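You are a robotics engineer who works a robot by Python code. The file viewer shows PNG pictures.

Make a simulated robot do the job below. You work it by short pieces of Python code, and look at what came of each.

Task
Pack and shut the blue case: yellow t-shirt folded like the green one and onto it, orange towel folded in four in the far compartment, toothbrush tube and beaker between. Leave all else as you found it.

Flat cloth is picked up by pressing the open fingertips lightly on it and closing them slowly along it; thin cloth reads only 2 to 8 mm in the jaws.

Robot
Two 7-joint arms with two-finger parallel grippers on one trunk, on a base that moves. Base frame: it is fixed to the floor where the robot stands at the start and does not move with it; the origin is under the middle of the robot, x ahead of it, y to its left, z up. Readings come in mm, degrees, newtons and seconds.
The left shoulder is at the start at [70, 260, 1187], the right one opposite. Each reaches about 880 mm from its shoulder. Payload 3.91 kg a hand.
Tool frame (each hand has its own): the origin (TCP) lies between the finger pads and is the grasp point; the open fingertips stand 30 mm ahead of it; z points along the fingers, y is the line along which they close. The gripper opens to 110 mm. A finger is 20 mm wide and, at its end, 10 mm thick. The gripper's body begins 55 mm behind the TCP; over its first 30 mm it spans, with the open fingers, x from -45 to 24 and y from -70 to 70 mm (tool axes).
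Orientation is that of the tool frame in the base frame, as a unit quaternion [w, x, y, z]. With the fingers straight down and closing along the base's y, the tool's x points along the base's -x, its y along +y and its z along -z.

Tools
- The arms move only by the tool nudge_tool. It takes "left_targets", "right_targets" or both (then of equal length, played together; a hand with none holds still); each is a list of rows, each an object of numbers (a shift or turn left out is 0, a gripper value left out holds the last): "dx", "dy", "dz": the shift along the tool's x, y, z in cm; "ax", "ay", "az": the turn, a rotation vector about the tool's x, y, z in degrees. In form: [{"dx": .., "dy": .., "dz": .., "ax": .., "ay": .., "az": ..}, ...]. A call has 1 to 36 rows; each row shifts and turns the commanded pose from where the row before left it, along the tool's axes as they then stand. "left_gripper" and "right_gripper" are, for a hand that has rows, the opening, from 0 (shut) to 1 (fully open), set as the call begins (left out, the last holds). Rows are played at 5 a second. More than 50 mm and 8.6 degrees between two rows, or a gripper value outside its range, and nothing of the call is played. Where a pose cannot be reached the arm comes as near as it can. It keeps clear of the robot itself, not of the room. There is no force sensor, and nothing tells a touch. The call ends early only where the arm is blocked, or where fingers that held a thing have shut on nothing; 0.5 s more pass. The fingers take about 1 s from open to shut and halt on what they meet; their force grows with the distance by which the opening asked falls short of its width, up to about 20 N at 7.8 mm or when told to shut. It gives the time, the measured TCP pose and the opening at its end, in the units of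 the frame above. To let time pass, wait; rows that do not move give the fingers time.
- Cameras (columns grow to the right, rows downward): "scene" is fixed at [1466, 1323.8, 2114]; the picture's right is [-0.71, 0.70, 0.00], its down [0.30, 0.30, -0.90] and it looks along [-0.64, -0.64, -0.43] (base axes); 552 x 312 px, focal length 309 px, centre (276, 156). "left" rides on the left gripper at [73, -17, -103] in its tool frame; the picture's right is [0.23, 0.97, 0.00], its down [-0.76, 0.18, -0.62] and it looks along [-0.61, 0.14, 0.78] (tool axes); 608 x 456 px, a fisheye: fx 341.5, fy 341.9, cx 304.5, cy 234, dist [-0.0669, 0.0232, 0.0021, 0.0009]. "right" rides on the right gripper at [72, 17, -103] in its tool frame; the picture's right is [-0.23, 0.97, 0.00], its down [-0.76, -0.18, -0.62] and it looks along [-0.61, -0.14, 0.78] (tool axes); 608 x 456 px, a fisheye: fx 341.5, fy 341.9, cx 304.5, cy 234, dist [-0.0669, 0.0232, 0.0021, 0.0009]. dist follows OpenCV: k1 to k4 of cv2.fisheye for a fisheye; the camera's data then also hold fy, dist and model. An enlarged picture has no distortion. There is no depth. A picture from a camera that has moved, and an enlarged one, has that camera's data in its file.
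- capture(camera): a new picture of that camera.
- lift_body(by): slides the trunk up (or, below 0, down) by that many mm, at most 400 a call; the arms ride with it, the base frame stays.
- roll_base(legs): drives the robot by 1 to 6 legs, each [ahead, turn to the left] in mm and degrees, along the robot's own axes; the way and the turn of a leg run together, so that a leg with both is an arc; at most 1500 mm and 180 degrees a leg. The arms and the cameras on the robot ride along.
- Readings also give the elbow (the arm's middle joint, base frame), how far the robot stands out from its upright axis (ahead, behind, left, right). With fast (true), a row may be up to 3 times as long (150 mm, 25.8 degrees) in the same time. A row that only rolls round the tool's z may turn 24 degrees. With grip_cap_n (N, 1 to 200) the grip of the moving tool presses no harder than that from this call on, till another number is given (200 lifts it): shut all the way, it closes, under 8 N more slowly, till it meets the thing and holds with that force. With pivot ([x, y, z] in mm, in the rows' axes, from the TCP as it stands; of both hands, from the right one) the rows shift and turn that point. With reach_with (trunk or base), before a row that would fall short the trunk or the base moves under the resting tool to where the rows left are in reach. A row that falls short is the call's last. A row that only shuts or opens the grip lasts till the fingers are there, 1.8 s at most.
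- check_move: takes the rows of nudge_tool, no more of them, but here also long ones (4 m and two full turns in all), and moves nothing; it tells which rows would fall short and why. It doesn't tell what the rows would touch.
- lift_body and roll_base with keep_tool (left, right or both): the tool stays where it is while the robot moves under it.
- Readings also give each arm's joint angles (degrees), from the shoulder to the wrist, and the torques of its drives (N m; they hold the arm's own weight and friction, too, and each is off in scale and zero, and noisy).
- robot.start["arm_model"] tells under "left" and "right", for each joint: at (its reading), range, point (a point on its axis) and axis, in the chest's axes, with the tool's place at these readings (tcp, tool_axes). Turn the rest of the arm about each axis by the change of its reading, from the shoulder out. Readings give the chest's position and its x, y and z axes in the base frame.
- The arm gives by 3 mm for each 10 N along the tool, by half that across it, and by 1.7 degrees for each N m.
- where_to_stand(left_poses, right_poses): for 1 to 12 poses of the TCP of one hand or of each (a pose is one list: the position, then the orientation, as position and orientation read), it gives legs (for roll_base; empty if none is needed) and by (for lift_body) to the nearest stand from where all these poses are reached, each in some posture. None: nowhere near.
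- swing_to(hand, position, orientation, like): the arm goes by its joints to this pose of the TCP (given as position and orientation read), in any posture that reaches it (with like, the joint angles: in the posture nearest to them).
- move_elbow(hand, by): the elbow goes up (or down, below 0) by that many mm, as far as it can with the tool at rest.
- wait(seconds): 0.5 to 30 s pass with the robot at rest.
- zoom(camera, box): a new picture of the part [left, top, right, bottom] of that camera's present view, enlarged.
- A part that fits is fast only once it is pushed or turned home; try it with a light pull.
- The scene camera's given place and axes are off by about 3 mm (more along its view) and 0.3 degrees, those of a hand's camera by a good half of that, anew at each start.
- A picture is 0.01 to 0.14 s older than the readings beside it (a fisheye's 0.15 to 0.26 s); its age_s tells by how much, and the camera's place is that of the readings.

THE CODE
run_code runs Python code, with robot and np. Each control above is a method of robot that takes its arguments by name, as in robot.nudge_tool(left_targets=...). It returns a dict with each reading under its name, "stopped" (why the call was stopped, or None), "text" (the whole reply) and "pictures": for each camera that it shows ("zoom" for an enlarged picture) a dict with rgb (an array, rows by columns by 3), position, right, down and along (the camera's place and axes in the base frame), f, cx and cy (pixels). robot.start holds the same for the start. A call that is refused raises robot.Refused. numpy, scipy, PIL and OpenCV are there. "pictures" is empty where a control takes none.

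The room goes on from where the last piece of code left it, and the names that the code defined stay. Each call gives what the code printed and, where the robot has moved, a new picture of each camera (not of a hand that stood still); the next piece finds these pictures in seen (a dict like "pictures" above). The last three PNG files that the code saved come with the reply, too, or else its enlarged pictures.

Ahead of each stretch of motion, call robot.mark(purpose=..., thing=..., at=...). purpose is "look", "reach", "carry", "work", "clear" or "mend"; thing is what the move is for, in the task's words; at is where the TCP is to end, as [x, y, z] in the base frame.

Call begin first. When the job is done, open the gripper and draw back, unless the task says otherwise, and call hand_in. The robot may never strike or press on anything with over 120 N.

Request:
begin()

```text
The code runs in /workdir/runs/start0.
t: 0.0
left_position: [362.9, 135.3, 1236.4]
left_orientation: [-0.001, 0.0, 1.0, 0.0]
left_opening: 109.9
left_joint angles: [162.8, 17.6, -123.5, 119.9, -46.4, 56.0, -166.1]
left_joint torques: [12.09, -0.72, 3.75, -4.42, -0.06, 0.05, -0.06]
left_elbow: [195.0, 350.0, 1534.0]
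right_position: [344.2, -176.8, 1239.6]
right_orientation: [0.001, 0.001, 1.0, 0.001]
right_opening: 109.9
right_joint angles: [143.9, 29.4, -90.3, 123.8, -83.7, 53.4, -172.4]
right_joint torques: [12.86, -1.9, 4.1, -4.53, 0.18, -0.1, 0.06]
right_elbow: [273.0, -419.0, 1466.0]
trunk travel left (down, up): [-697.0, 243.0]
robot x, y, heading: [2.2, -4.4, 0.3]
stands out: [410.0, 280.0, 420.0, 480.0]
chest position: [0.2, 0.0, 1186.9]
chest axes: [[1.0, 0.0, -0.0001], [0.0, 1.0, 0.0], [0.0001, 0.0, 1.0]]
at 0 s; pictures: scene, right, left
```

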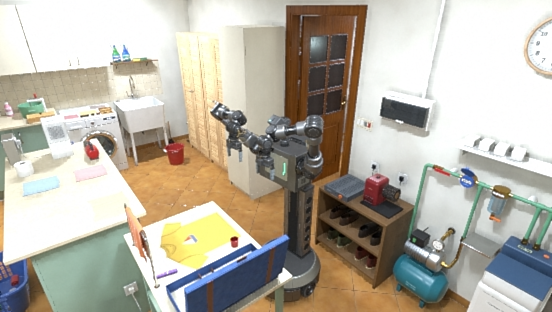

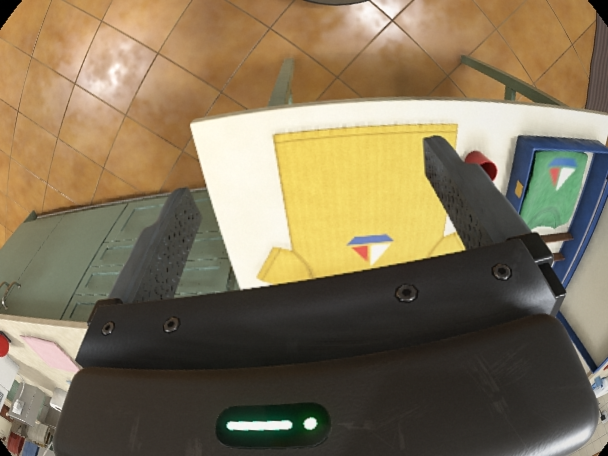

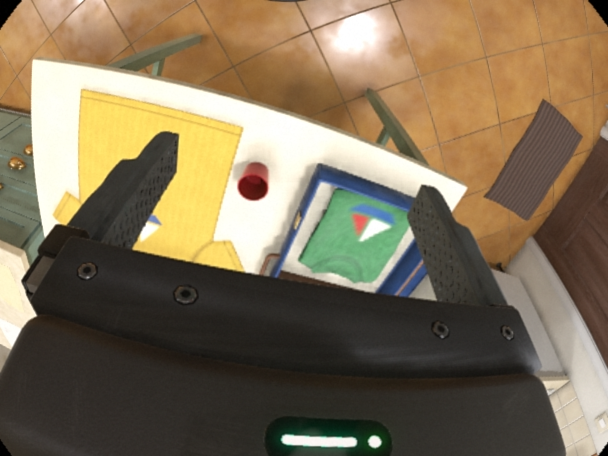

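```python
import json
print({k:(v if k not in('pictures','text') else None) for k,v in robot.start.items()})
for c,p in robot.start['pictures'].items():
    print(c,{k:v for k,v in p.items() if k!='rgb'})
z=robot.zoom(camera='scene',box=[110,185,310,312])
print(z['text'])
```

```text
{'stopped': None, 'text': None, 't': 0.0, 'left_position': [362.9, 135.3, 1236.4], 'left_orientation': [-0.001, 0.0, 1.0, 0.0], 'left_opening': 109.9, 'left_joint angles': [162.8, 17.6, -123.5, 119.9, -46.4, 56.0, -166.1], 'left_joint torques': [12.09, -0.72, 3.75, -4.42, -0.06, 0.05, -0.06], 'left_elbow': [195.0, 350.0, 1534.0], 'right_position': [344.2, -176.8, 1239.6], 'right_orientation': [0.001, 0.001, 1.0, 0.001], 'right_opening': 109.9, 'right_joint angles': [143.9, 29.4, -90.3, 123.8, -83.7, 53.4, -172.4], 'right_joint torques': [12.86, -1.9, 4.1, -4.53, 0.18, -0.1, 0.06], 'right_elbow': [273.0, -419.0, 1466.0], 'trunk travel left (down, up)': [-697.0, 243.0], 'robot x, y, heading': [2.2, -4.4, 0.3], 'stands out': [410.0, 280.0, 420.0, 480.0], 'chest position': [0.2, 0.0, 1186.9], 'chest axes': [[1.0, 0.0, -0.0001], [0.0, 1.0, 0.0], [0.0001, 0.0, 1.0]], 'pictures': None, 'arm_model': {'left': {'at': [162.79, 17.62, -123.46, 119.9, -46.35, 55.97, -166.12], 'range': [[-66.0, 170.0], [-23.0, 147.0], [-147.0, 147.0], [2.0, 144.0], [-84.0, 84.0], [-115.0, 115.0], [-172.0, 172.0]], 'point': [[69.8, 187.8, 0.1], [69.8, 260.2, 0.1], [101.8, 294.5, 103.4], [195.1, 350.0, 347.0], [300.4, 150.9, 283.1], [362.7, 135.4, 239.7], [362.7, 135.4, 184.7]], 'axis': [[0.0, -1.0, 0.0], [-0.9553, 0.0, 0.2957], [-0.2818, -0.3026, -0.9105], [0.7476, 0.5256, -0.4061], [-0.5441, 0.1339, -0.8283], [0.2404, 0.9707, -0.0009], [0.001, 0.0007, 1.0]], 'slides': [False, False, False, False, False, False, False], 'tcp':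 [362.5, 135.3, 49.7], 'tool_axes': [[-1.0, 0.0004, 0.001], [0.0004, 1.0, -0.0007], [-0.001, -0.0007, -1.0]]}, 'right': {'at': [143.94, 29.44, -90.3, 123.77, -83.66, 53.43, -172.44], 'range': [[-66.0, 170.0], [-23.0, 147.0], [-147.0, 147.0], [2.0, 144.0], [-84.0, 84.0], [-115.0, 115.0], [-172.0, 172.0]], 'point': [[69.8, -187.8, 0.1], [69.8, -260.1, 0.1], [128.0, -315.9, 80.0], [272.9, -419.1, 278.8], [281.6, -185.3, 288.9], [343.5, -177.2, 242.9], [343.6, -177.0, 187.9]], 'axis': [[0.0, -1.0, 0.0], [0.8085, 0.0, -0.5885], [0.5125, -0.4914, 0.7041], [-0.807, 0.0046, 0.5906], [0.5892, 0.0756, 0.8045], [-0.1297, 0.9915, 0.0019], [0.0021, 0.0022, -1.0]], 'slides': [False, False, False, False, False, False, False], 'tcp': [343.9, -176.7, 52.9], 'tool_axes': [[-1.0, 0.0019, -0.002], [0.0018, 1.0, 0.0022], [0.0021, 0.0022, -1.0]]}}}
scene {'position': array([1466. , 1323.8, 2114. ]), 'right': array([-0.7102,  0.704 ,  0.    ]), 'down': array([ 0.3009,  0.3035, -0.9041]), 'along': array([-0.6364, -0.6421, -0.4274]), 'f': 309.2, 'cx': 276.0, 'cy': 156.0, 'age_s': 0.03}
right {'position': array([ 271.5, -160.5, 1343.2]), 'right': array([0.2291, 0.9734, 0.003 ]), 'down': array([ 0.7598, -0.1808,  0.6246]), 'along': array([ 0.6085, -0.1408, -0.781 ]), 'f': 341.5, 'cx': 304.5, 'cy': 234.0, 'fy': 341.9, 'dist': array([-0.0669,  0.0232,  0.0021,  0.0009]), 'model': 'fisheye', 'age_s': 0.228}
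left {'position': array([ 290.5,  117.8, 1339. ]), 'right': array([-0.2265,  0.974 ,  0.    ]), 'down': array([0.7622, 0.1772, 0.6225]), 'along': array([ 0.6063,  0.141 , -0.7826]), 'f': 341.5, 'cx': 304.5, 'cy': 234.0, 'fy': 341.9, 'dist': array([-0.0669,  0.0232,  0.0021,  0.0009]), 'model': 'fisheye', 'age_s': 0.206}
2.46 times; it has an f, cx and cy of its own
at 0 s; pictures: 002_zoom.png
```

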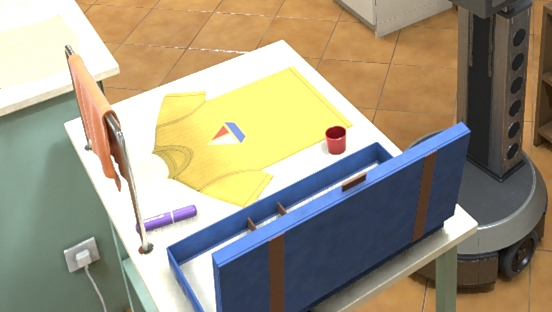

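```python
from PIL import Image
import cv2
def save(p,name): Image.fromarray(p['rgb'] if isinstance(p,dict) else p).save(name)
def Z(cam,box,name,up=2):
    r=robot.zoom(camera=cam,box=box); p=r['pictures']['zoom']
    im=cv2.resize(p['rgb'],None,fx=up,fy=up,interpolation=cv2.INTER_CUBIC) if up!=1 else p['rgb']
    save(im,name); return p
z1=Z('scene',[115,195,215,290],'z1.png')
z2=Z('left',[230,120,490,315],'z2.png')
z3=Z('scene',[160,225,300,312],'z3.png')
print({k:v for k,v in z2.items() if k!='rgb'}, z1['rgb'].shape,z2['rgb'].shape,z3['rgb'].shape)
```

```text
{'position': array([ 290.5,  117.8, 1339. ]), 'right': array([-0.2265,  0.974 ,  0.    ]), 'down': array([0.7622, 0.1772, 0.6225]), 'along': array([ 0.6063,  0.141 , -0.7826]), 'f': 687.0, 'cx': 160.0, 'cy': 346.3, 'age_s': 0.206} (312, 552, 3) (608, 608, 3) (312, 552, 3)
at 0 s; pictures: z1.png, z2.png, z3.png
```

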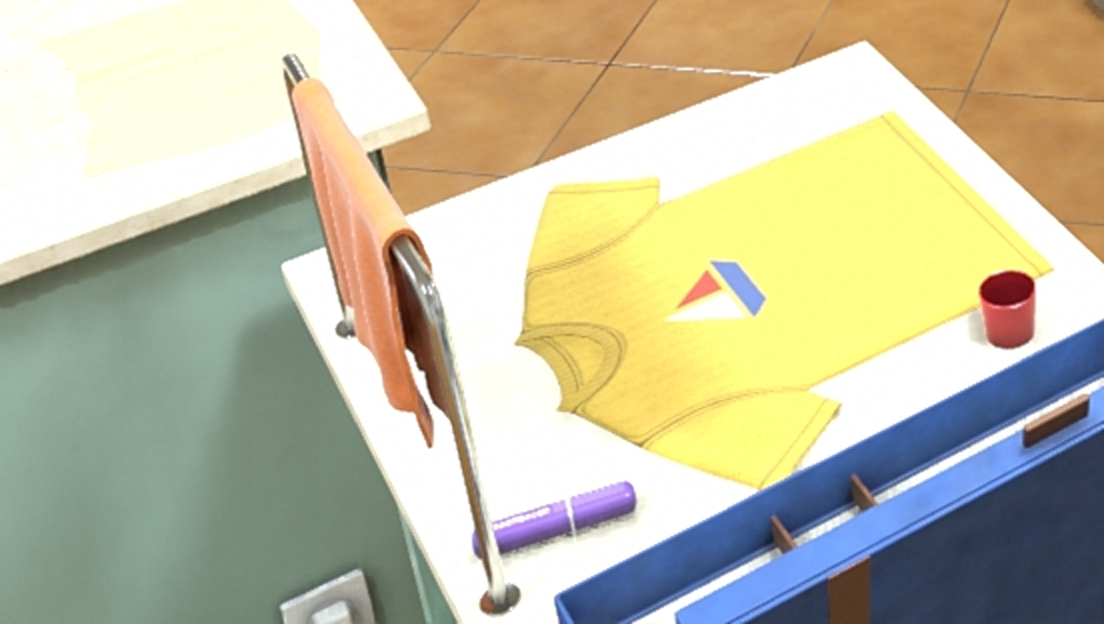

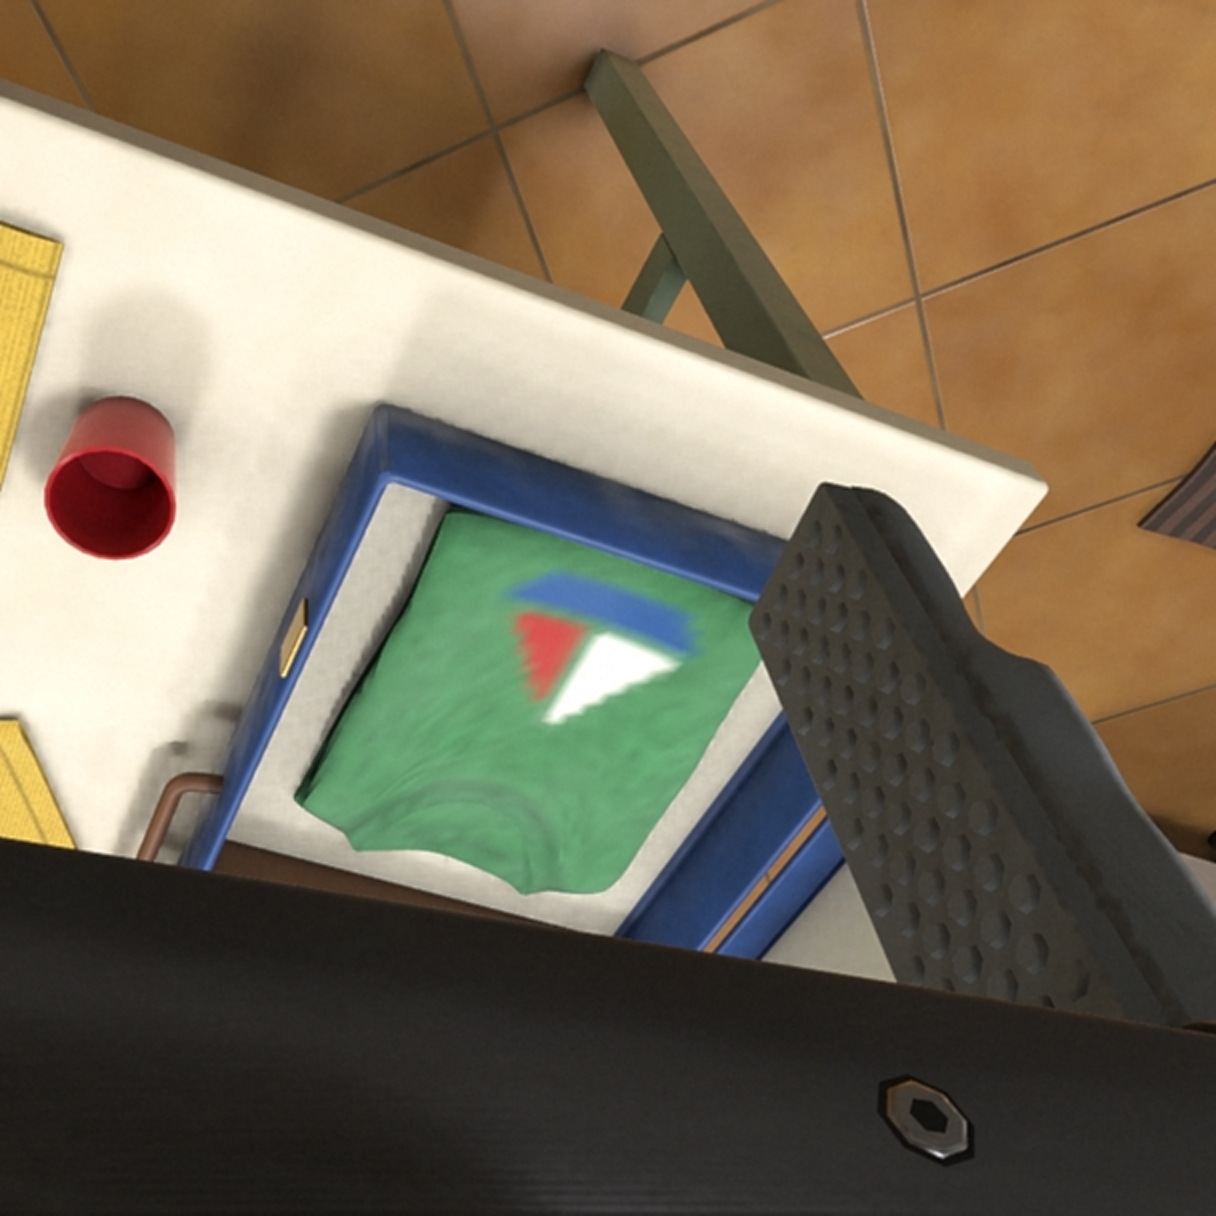

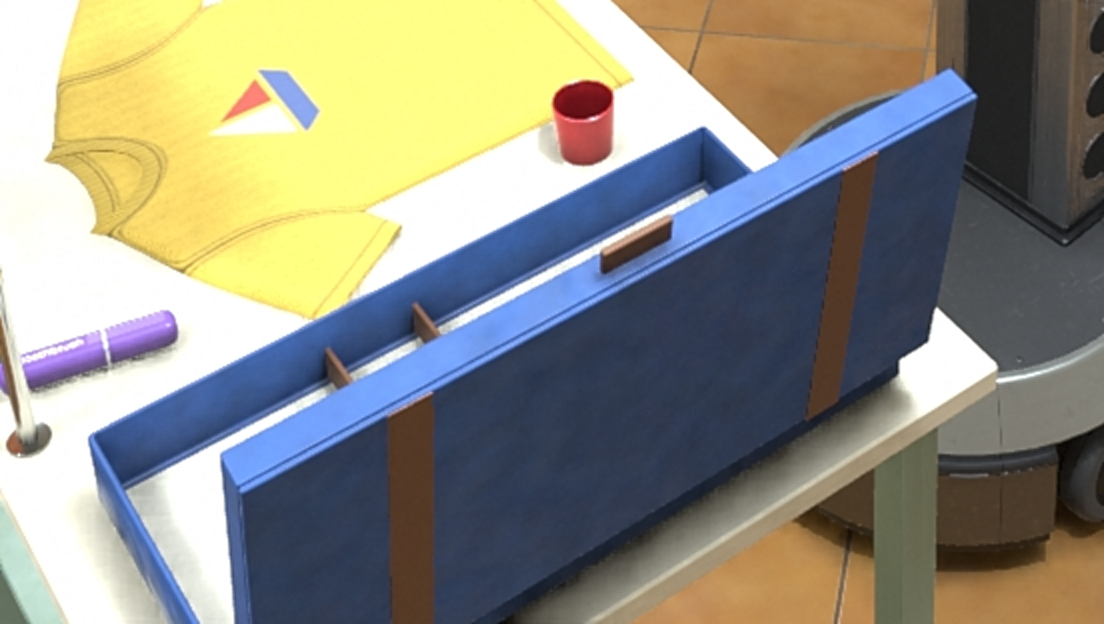

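```python
from scipy.spatial.transform import Rotation as Rot
def ray(p,u,v):
    if p.get('model')=='fisheye':
        K=np.array([[p['f'],0,p['cx']],[0,p['fy'],p['cy']],[0,0,1.]])
        x=(u-p['cx'])/p['f']; y=(v-p['cy'])/p['fy']; td=np.hypot(x,y); k=p['dist']; th=td
        for i in range(20):
            th=th-(th*(1+k[0]*th**2+k[1]*th**4+k[2]*th**6+k[3]*th**8)-td)/(1+3*k[0]*th**2+5*k[1]*th**4+7*k[2]*th**6+9*k[3]*th**8)
        s=np.sin(th)/max(td,1e-9); d=np.array([x*s,y*s,np.cos(th)])
    else:
        d=np.array([(u-p['cx'])/p['f'],(v-p['cy'])/p['f'],1.])
    w=d[0]*np.array(p['right'])+d[1]*np.array(p['down'])+d[2]*np.array(p['along'])
    return np.array(p['position'],float),w/np.linalg.norm(w)
def onz(p,u,v,z):
    o,d=ray(p,u,v); return o+d*(z-o[2])/d[2]
def proj(p,P):
    P=np.asarray(P,float)-np.array(p['position'])
    x=P@np.array(p['right']);y=P@np.array(p['down']);z=P@np.array(p['along'])
    if p.get('model')=='fisheye':
        r=np.hypot(x,y); th=np.arctan2(r,z); k=p['dist']
        td=th*(1+k[0]*th**2+k[1]*th**4+k[2]*th**6+k[3]*th**8); s=td/np.maximum(r,1e-9)
        return np.stack([p['f']*x*s+p['cx'],p['fy']*y*s+p['cy']],-1)
    z=np.where(z<=1,np.nan,z)
    return np.stack([p['f']*x/z+p['cx'],p['f']*y/z+p['cy']],-1)
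def tri(*rays):
    A=np.zeros((3,3));b=np.zeros(3)
    for o,d in rays:
        M=np.eye(3)-np.outer(d,d);A+=M;b+=M@o
    P=np.linalg.solve(A,b)
    return P.round(1),[round(float(np.linalg.norm(np.cross(P-o,d))),1) for o,d in rays]
def ortho(p,z,xr=(350,1250),yr=(-500,650),s=1.0,name=None,grid=100):
    # picture: up = +x, left = +y
    xs=np.arange(xr[1],xr[0],-1/s); ys=np.arange(yr[1],yr[0],-1/s)
    Y,X=np.meshgrid(ys,xs); P=np.stack([X,Y,np.full_like(X,z)],-1)
    uv=np.nan_to_num(proj(p,P),nan=-10).astype(np.float32)
    im=cv2.remap(p['rgb'],uv[...,0],uv[...,1],cv2.INTER_CUBIC)
    if grid:
        ov=im.copy()
        for x in range(int(np.ceil(xr[0]/grid))*grid,int(xr[1]),grid):
            r=int(round((xr[1]-x)*s)); cv2.line(ov,(0,r),(im.shape[1],r),(0,0,0),1); cv2.putText(im,str(x),(2,r-2),0,0.45,(255,0,255),1);cv2.putText(ov,str(x),(2,r-2),0,0.45,(255,0,255),1)
        for y in range(int(np.ceil(yr[0]/grid))*grid,int(yr[1]),grid):
            c=int(round((yr[1]-y)*s)); cv2.line(ov,(c,0),(c,im.shape[0]),(0,0,0),1); cv2.putText(im,str(y),(c+2,12),0,0.45,(255,0,255),1);cv2.putText(ov,str(y),(c+2,12),0,0.45,(255,0,255),1)
        im=cv2.addWeighted(im,0.7,ov,0.3,0)
    if name: save(im,name)
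    return im
S0=robot.start['pictures']
print(tri(ray(S0['right'],191,122),ray(S0['left'],33,60),ray(z1,865/2,42/2)))
print(tri(ray(S0['right'],274,135),ray(S0['left'],81,90),ray(z1,890/2,113/2)))
print(tri(ray(S0['right'],457,124),ray(S0['left'],242,128),ray(z1,1052/2,270/2),ray(z2,31,121)))
print('table corner',tri(ray(z2,1046/2,488/2),ray(z3,996/2,366/2)))
print('case corner top',tri(ray(z2,384/2,476/2),ray(z3,703/2,129/2),ray(S0['right'],518,138)))
print('beaker top',tri(ray(z2,110/2,502/2),ray(z3,583/2,100/2),ray(z1,1007/2,289/2)))
```

```text
(array([ 412. , -404.9,  796.1]), [9.8, 5.2, 12.9])
(array([ 474.6, -267.3,  801.3]), [8.1, 5.6, 10.7])
(array([511.5,  60.2, 803.2]), [5.0, 3.1, 11.7, 5.2])
table corner (array([523.4, 502.2, 799.8]), [4.4, 4.4])
case corner top (array([546.5, 191.8, 845.7]), [16.5, 7.5, 15.6])
beaker top (array([597.9,  92.8, 851. ]), [8.8, 4.4, 4.4])
at 0 s; pictures: none, as the robot has not moved
```

```python
print(tri(ray(S0['right'],191,122),ray(S0['left'],33,60)))
print(tri(ray(S0['right'],274,135),ray(S0['left'],81,90)))
print(tri(ray(S0['right'],457,124),ray(S0['left'],242,128)))
zs=robot.zoom(camera='scene',box=[115,190,295,312])['pictures']['zoom']
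a=ortho(zs,800,xr=(350,1300),yr=(-550,650),name='o1.png')
a=ortho(S0['left'],800,xr=(350,1300),yr=(-550,650),name='o2.png')
a=ortho(S0['right'],800,xr=(350,1300),yr=(-550,650),name='o3.png')
```

```text
(array([ 403.7, -387.3,  812.9]), [0.5, 0.5])
(array([ 465.2, -256.4,  816.3]), [1.3, 1.3])
(array([505.6,  61.5, 811.8]), [0.9, 0.9])
at 0 s; pictures: o1.png, o2.png, o3.png
```

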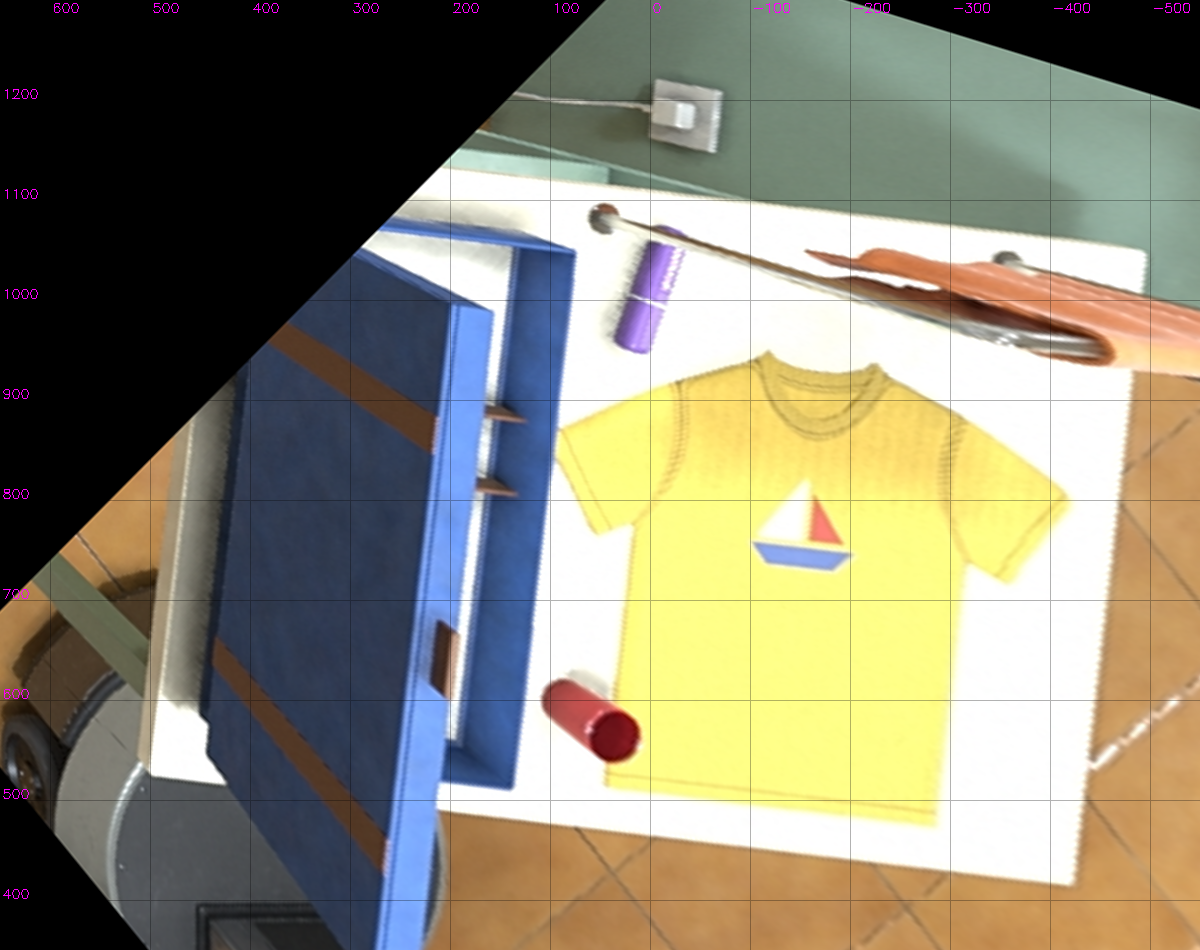

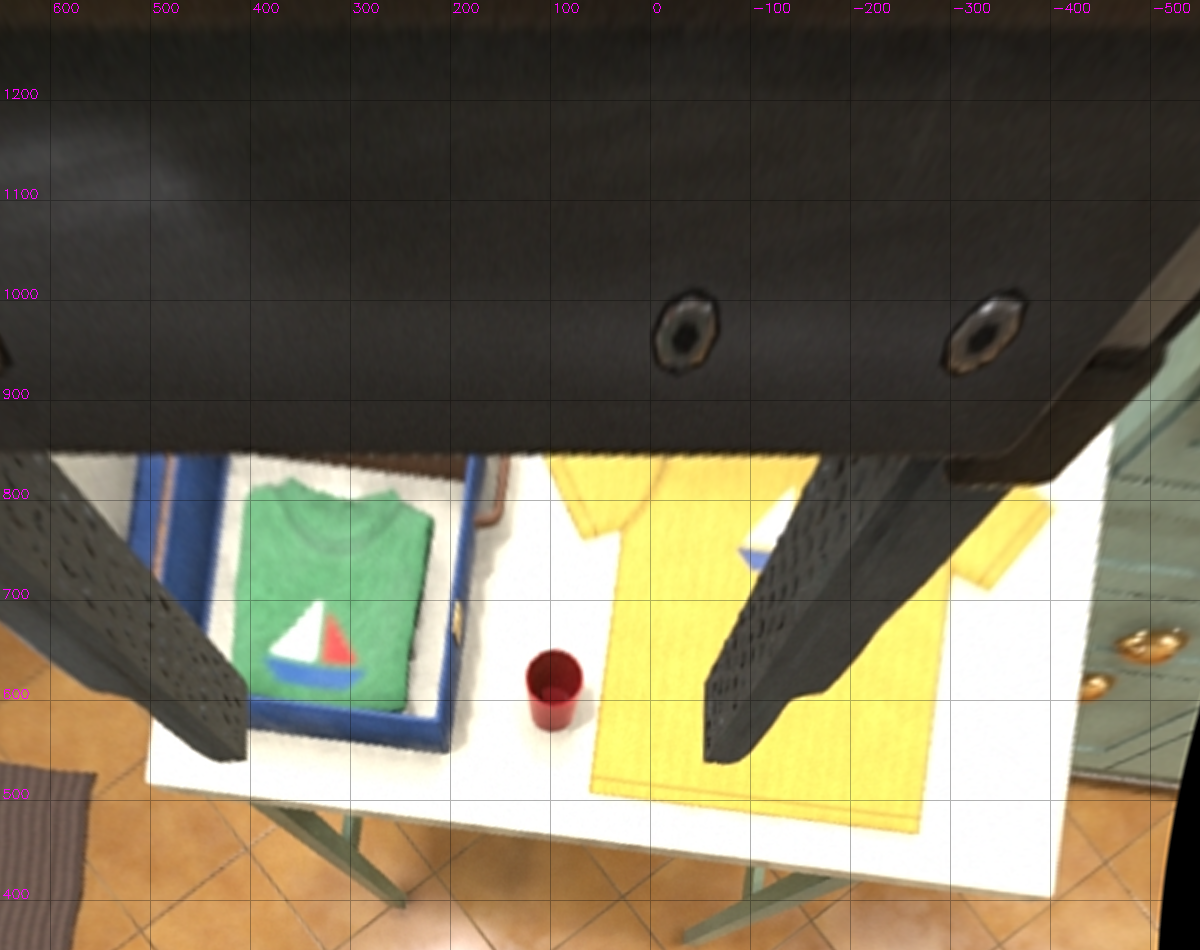

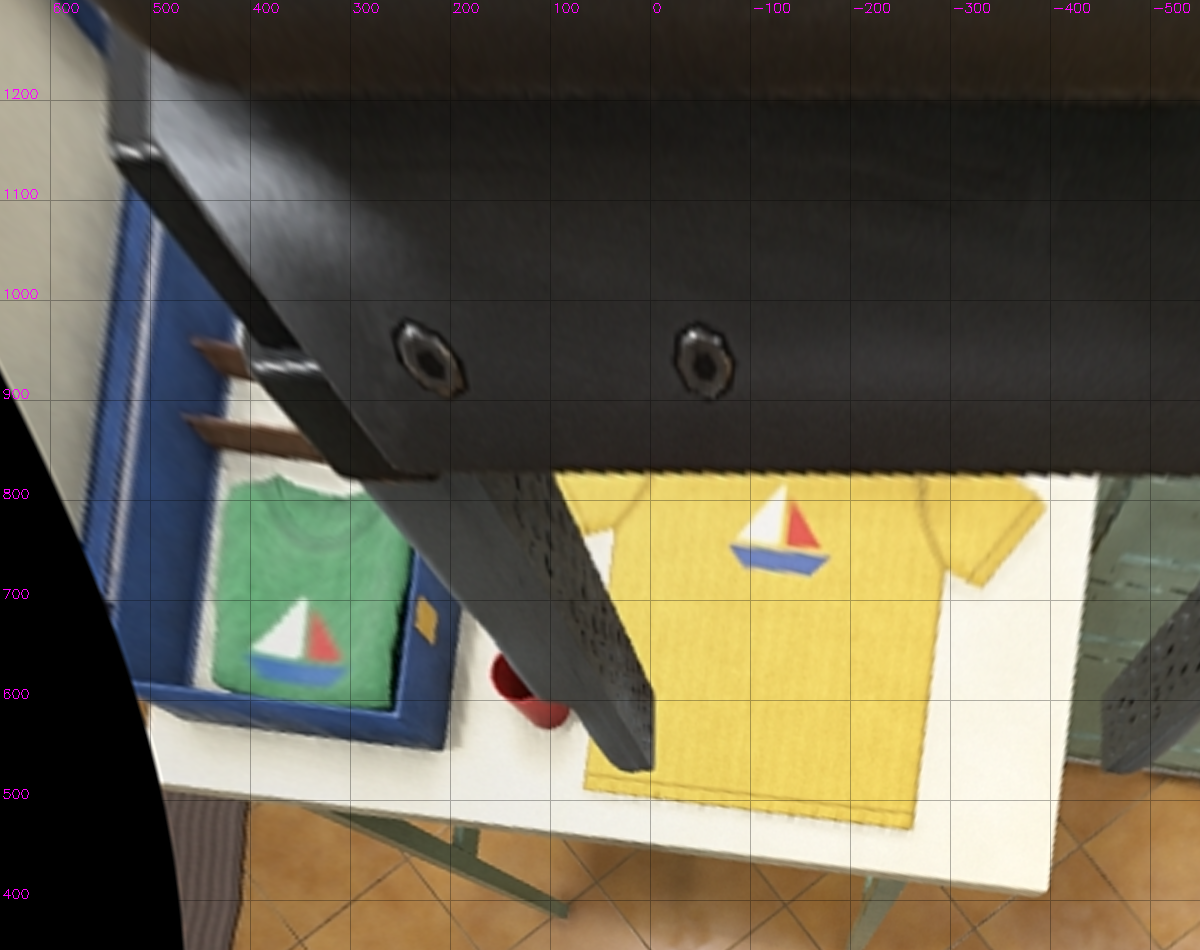

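```python
import time
za=Z('scene',[150,232,200,262],'z1.png')
zb=Z('right',[490,125,608,243],'z2.png',up=2)
zc=Z('right',[250,115,370,290],'z3.png',up=2)
```

```text
at 0 s; pictures: z1.png, z2.png, z3.png
```

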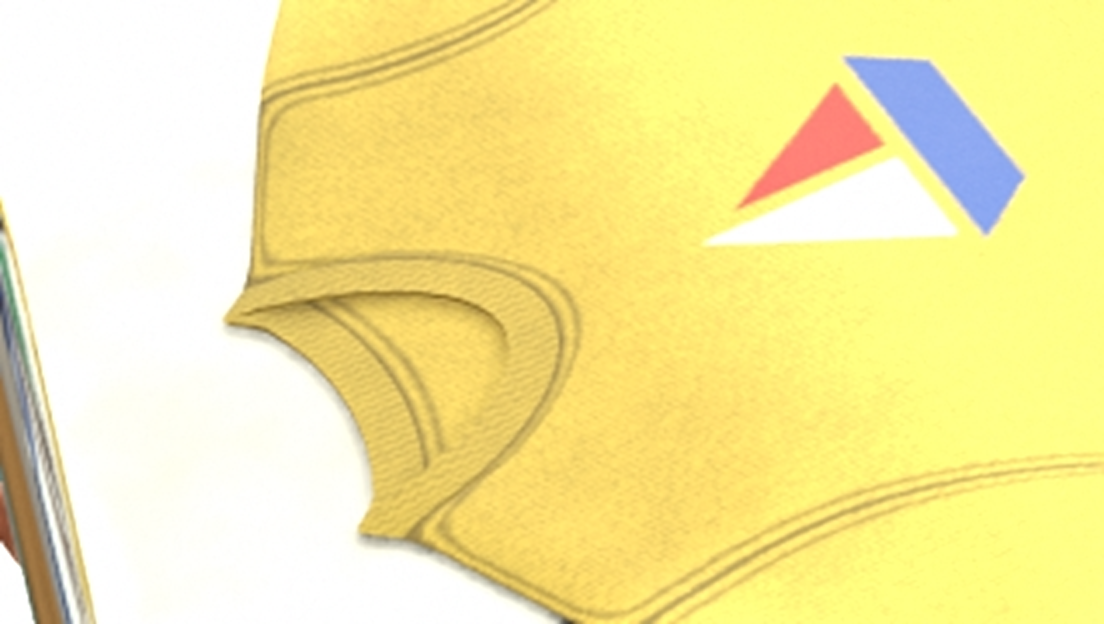

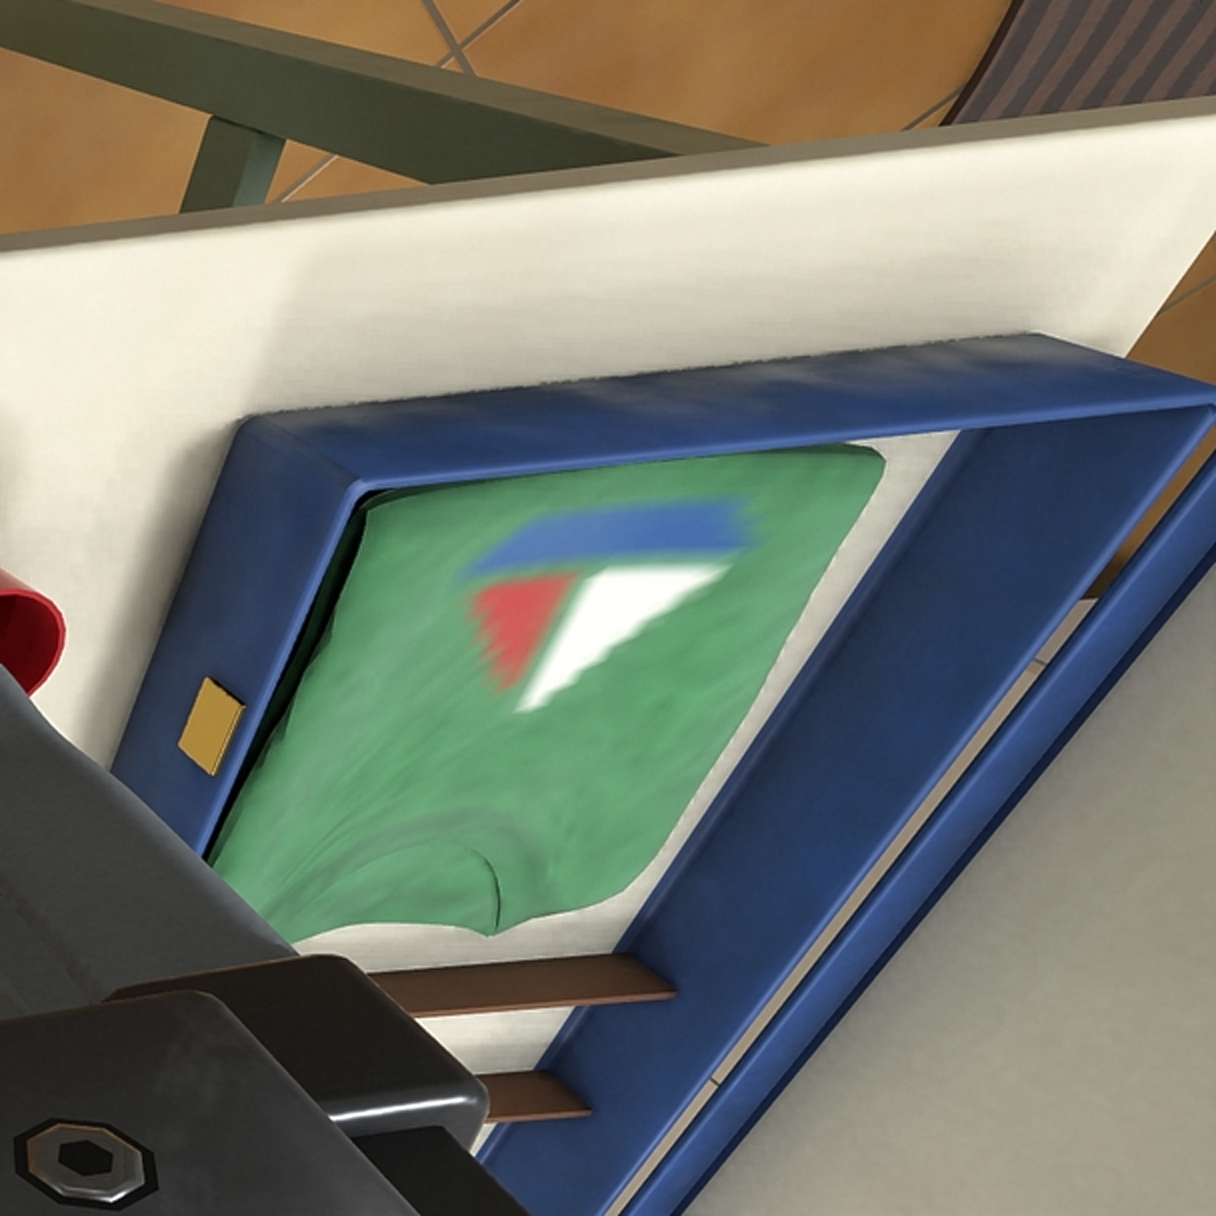

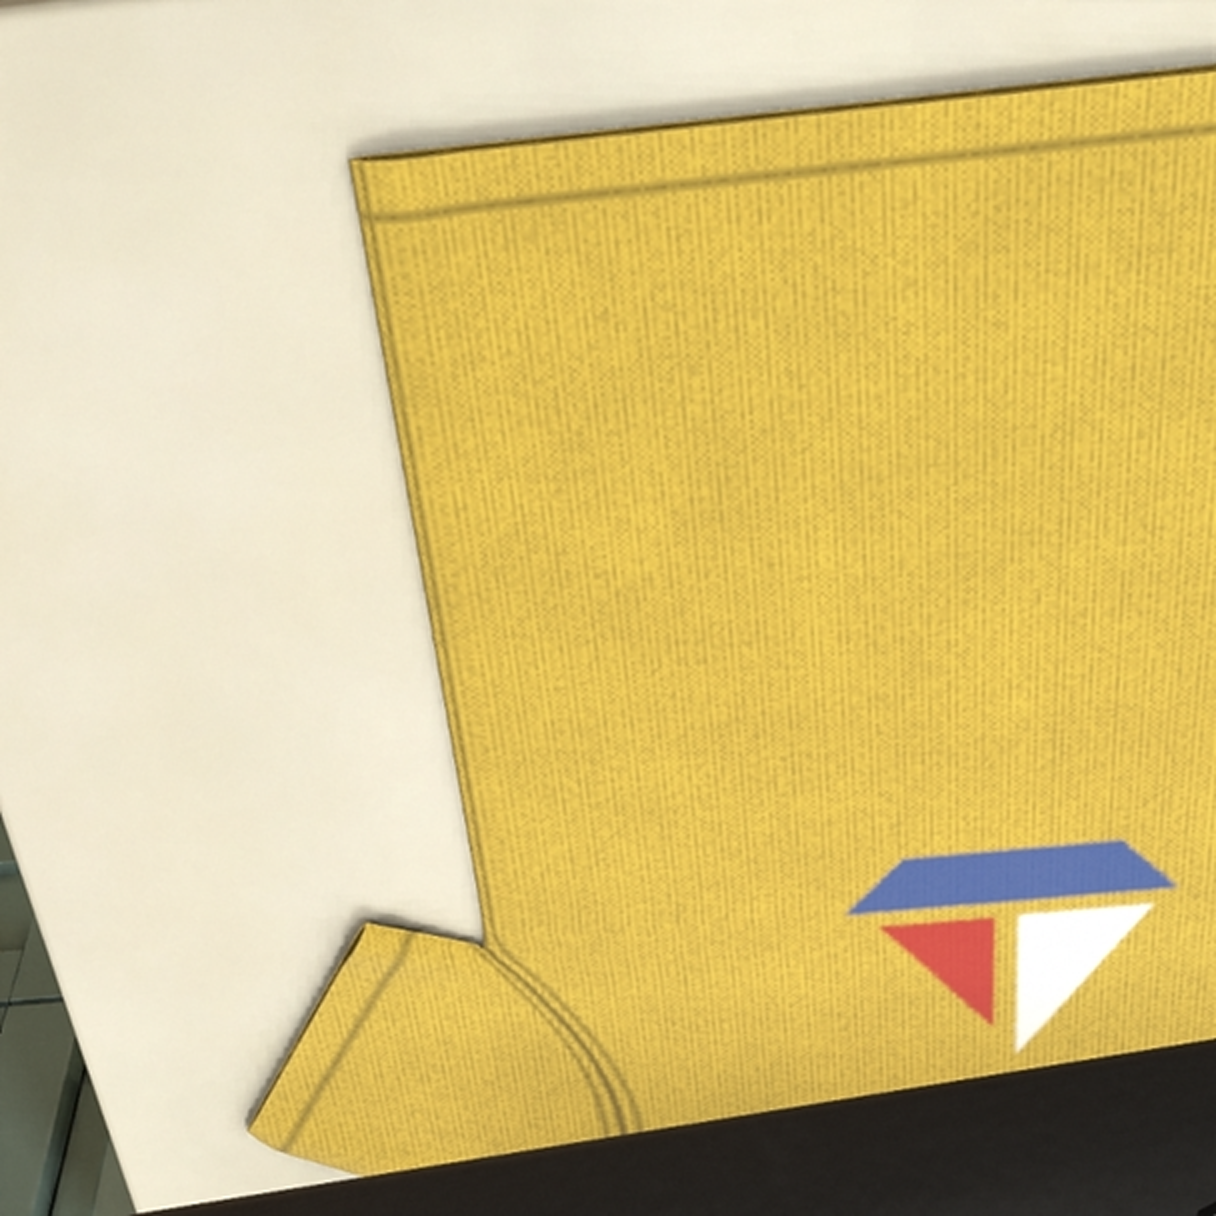

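```python
l1=Z('left',[90,0,230,90],'z1.png',up=2)
r1=Z('right',[230,0,600,130],'z2.png',up=2)
s1=Z('scene',[230,120,350,312],'z3.png',up=3)
```

```text
at 0 s; pictures: z1.png, z2.png, z3.png
```

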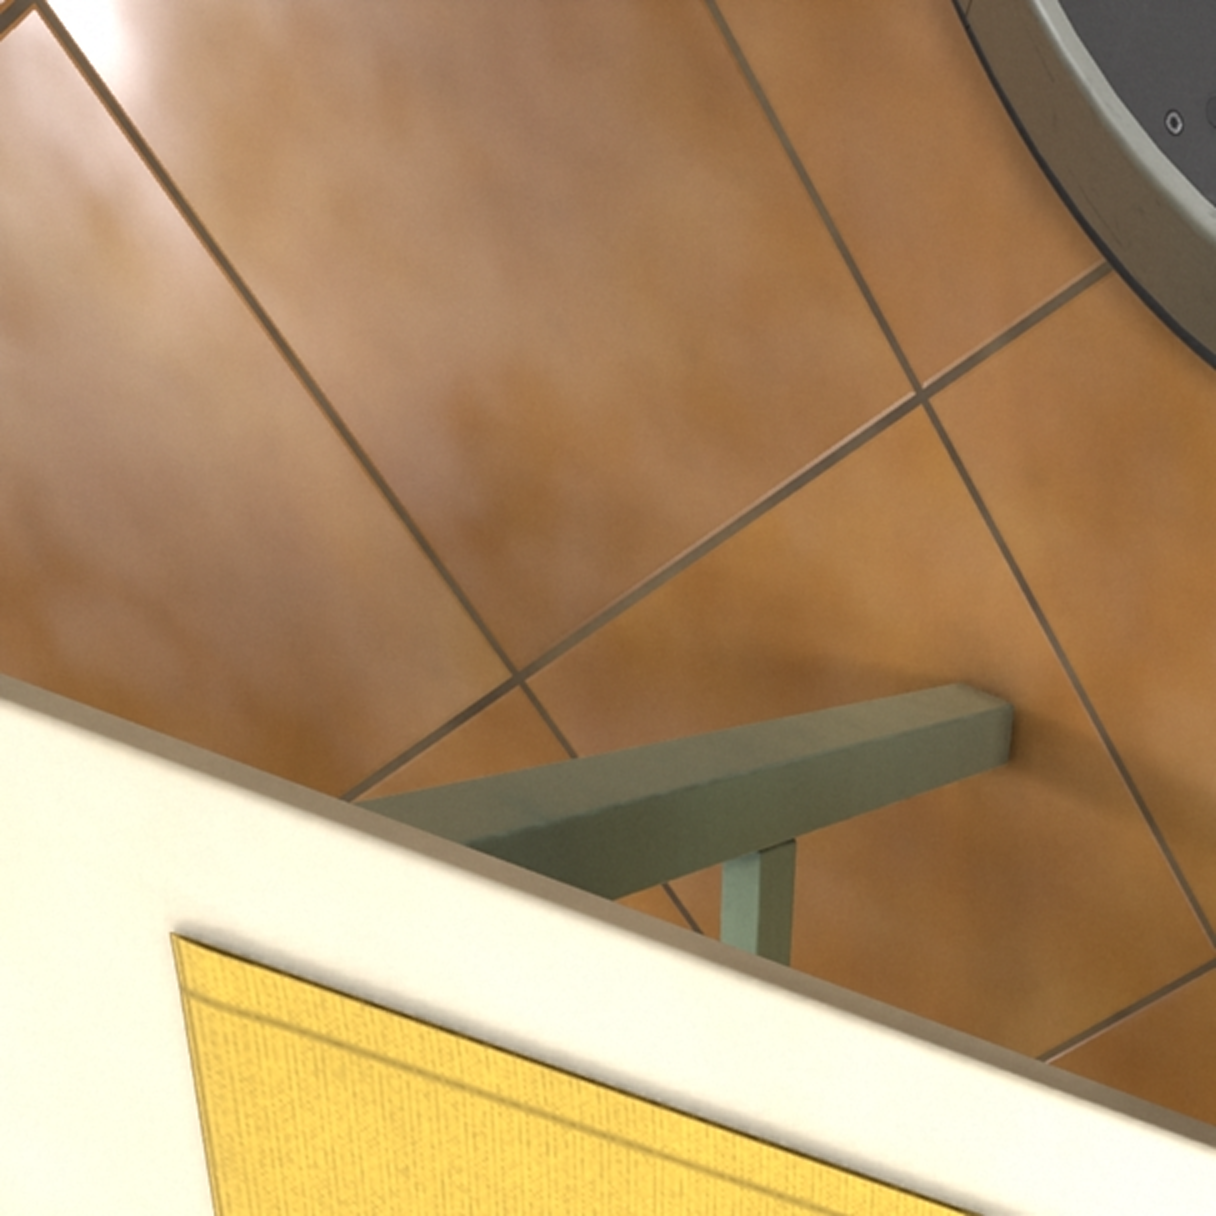

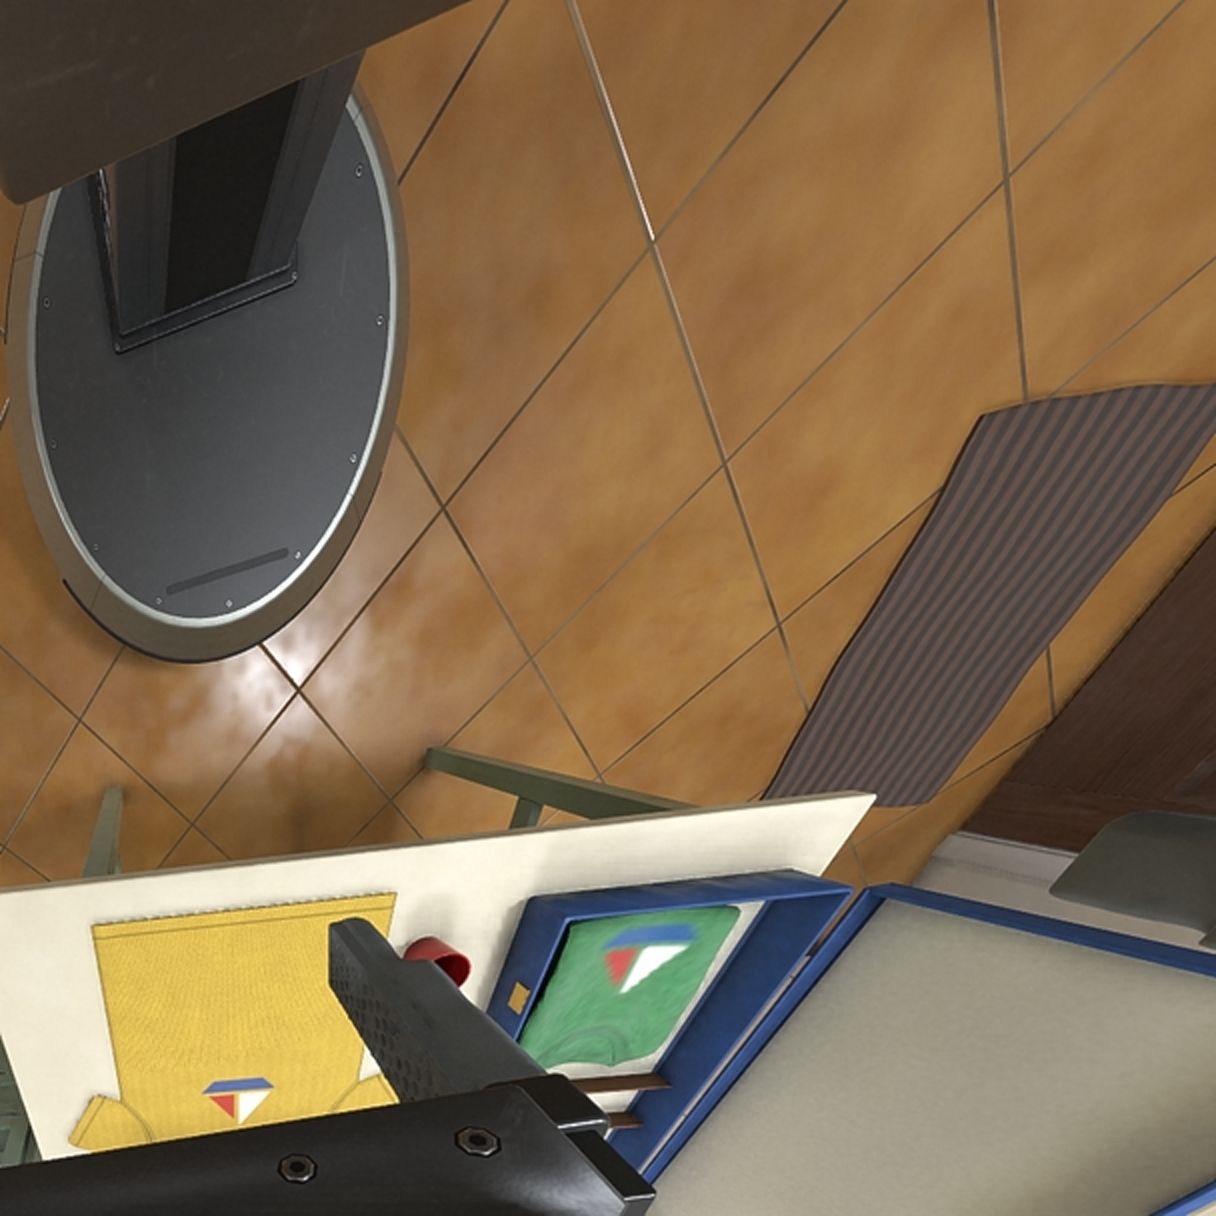

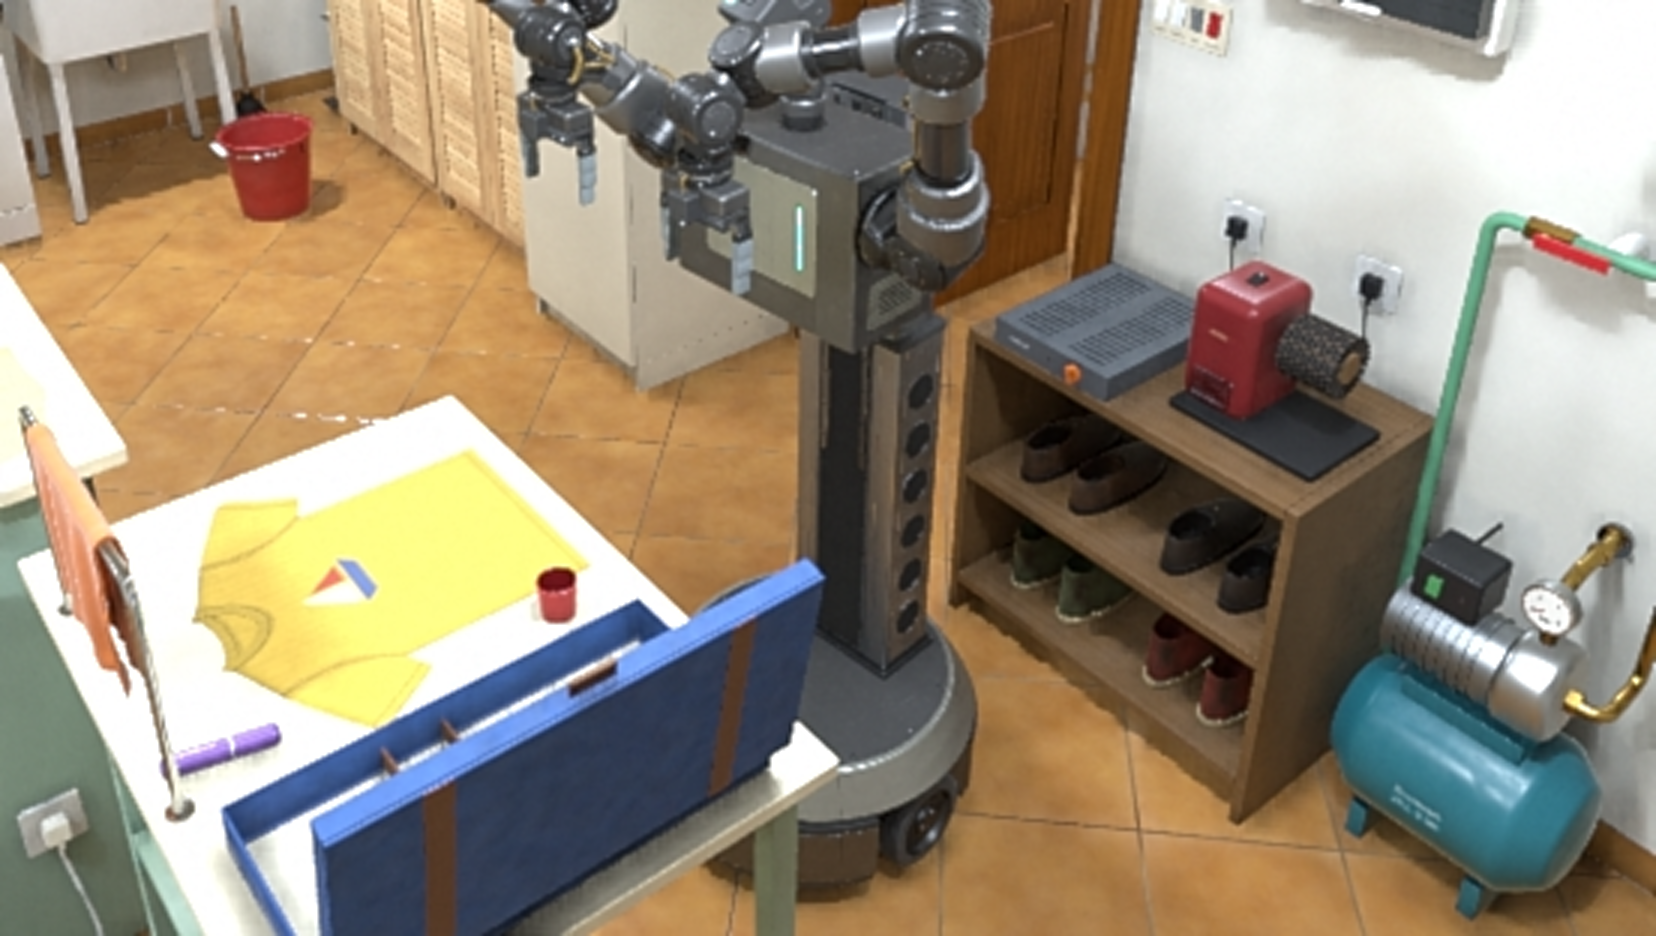

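```python
print('right leg',onz(l1,960/2,683/2,0),onz(l1,1012/2,705/2,0),onz(l1,1012/2,757/2,0))
print('left leg',onz(z2,603/2,50/2,0),onz(z2,585/2,85/2,0),onz(z2,637/2,64/2,0),onz(r1,428/2,748/2,0),onz(r1,424/2,766/2,0))
print('tile',onz(z2,495/2,128/2,0),onz(z2,918/2,300/2,0),onz(r1,444/2,507/2,0),onz(r1,298/2,690/2,0),onz(r1,531/2,660/2,0),onz(r1,600/2,778/2,0),onz(r1,725/2,463/2,0),onz(r1,778/2,628/2,0))
print('tile l1',onz(l1,922/2,393/2,0),onz(l1,519/2,677/2,0), onz(r1,80/2,719/2,0),onz(r1,192/2,828/2,0))
print('column',tri(ray(r1,295/2,282/2),ray(s1,884/3,680/3)))
# sharper pictures of shared points
A=Z('left',[20,45,100,125],'z1.png',up=1.5)
B=Z('right',[175,105,295,195],'z2.png',up=1.5)
C=Z('left',[215,105,335,215],'z3.png',up=1.5)
```

```text
right leg [ 450.15357346 -286.90190578    0.        ] [ 454.57453703 -253.25579021    0.        ] [ 484.15483407 -253.09010561    0.        ]
left leg [543.87343215 440.46029345   0.        ] [576.00224387 434.85948313   0.        ] [548.09048448 474.87747657   0.        ] [547.2648791  447.51270594   0.        ] [581.85008481 442.77393036   0.        ]
tile [631.24847465 365.69053427   0.        ] [6.94699767e+02 8.34758890e+02 2.27373675e-13] [168.95777424 431.3809624    0.        ] [374.59278148 166.05909517   0.        ] [434.84436995 636.15908572   0.        ] [701.23635802 844.86110157   0.        ] [2.26230179e+02 8.99815120e+02 2.27373675e-13] [ 494.83243033 1106.70785778    0.        ]
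tile l1 [ 307.7760875  -307.49443625    0.        ] [ 512.93118167 -571.09683795    0.        ] [ 316.61048727 -299.20282653    0.        ] [588.58505738 -97.26646031   0.        ]
column (array([-39.8, 107.7, 271.8]), [5.5, 5.5])
at 0 s; pictures: z1.png, z2.png, z3.png
```

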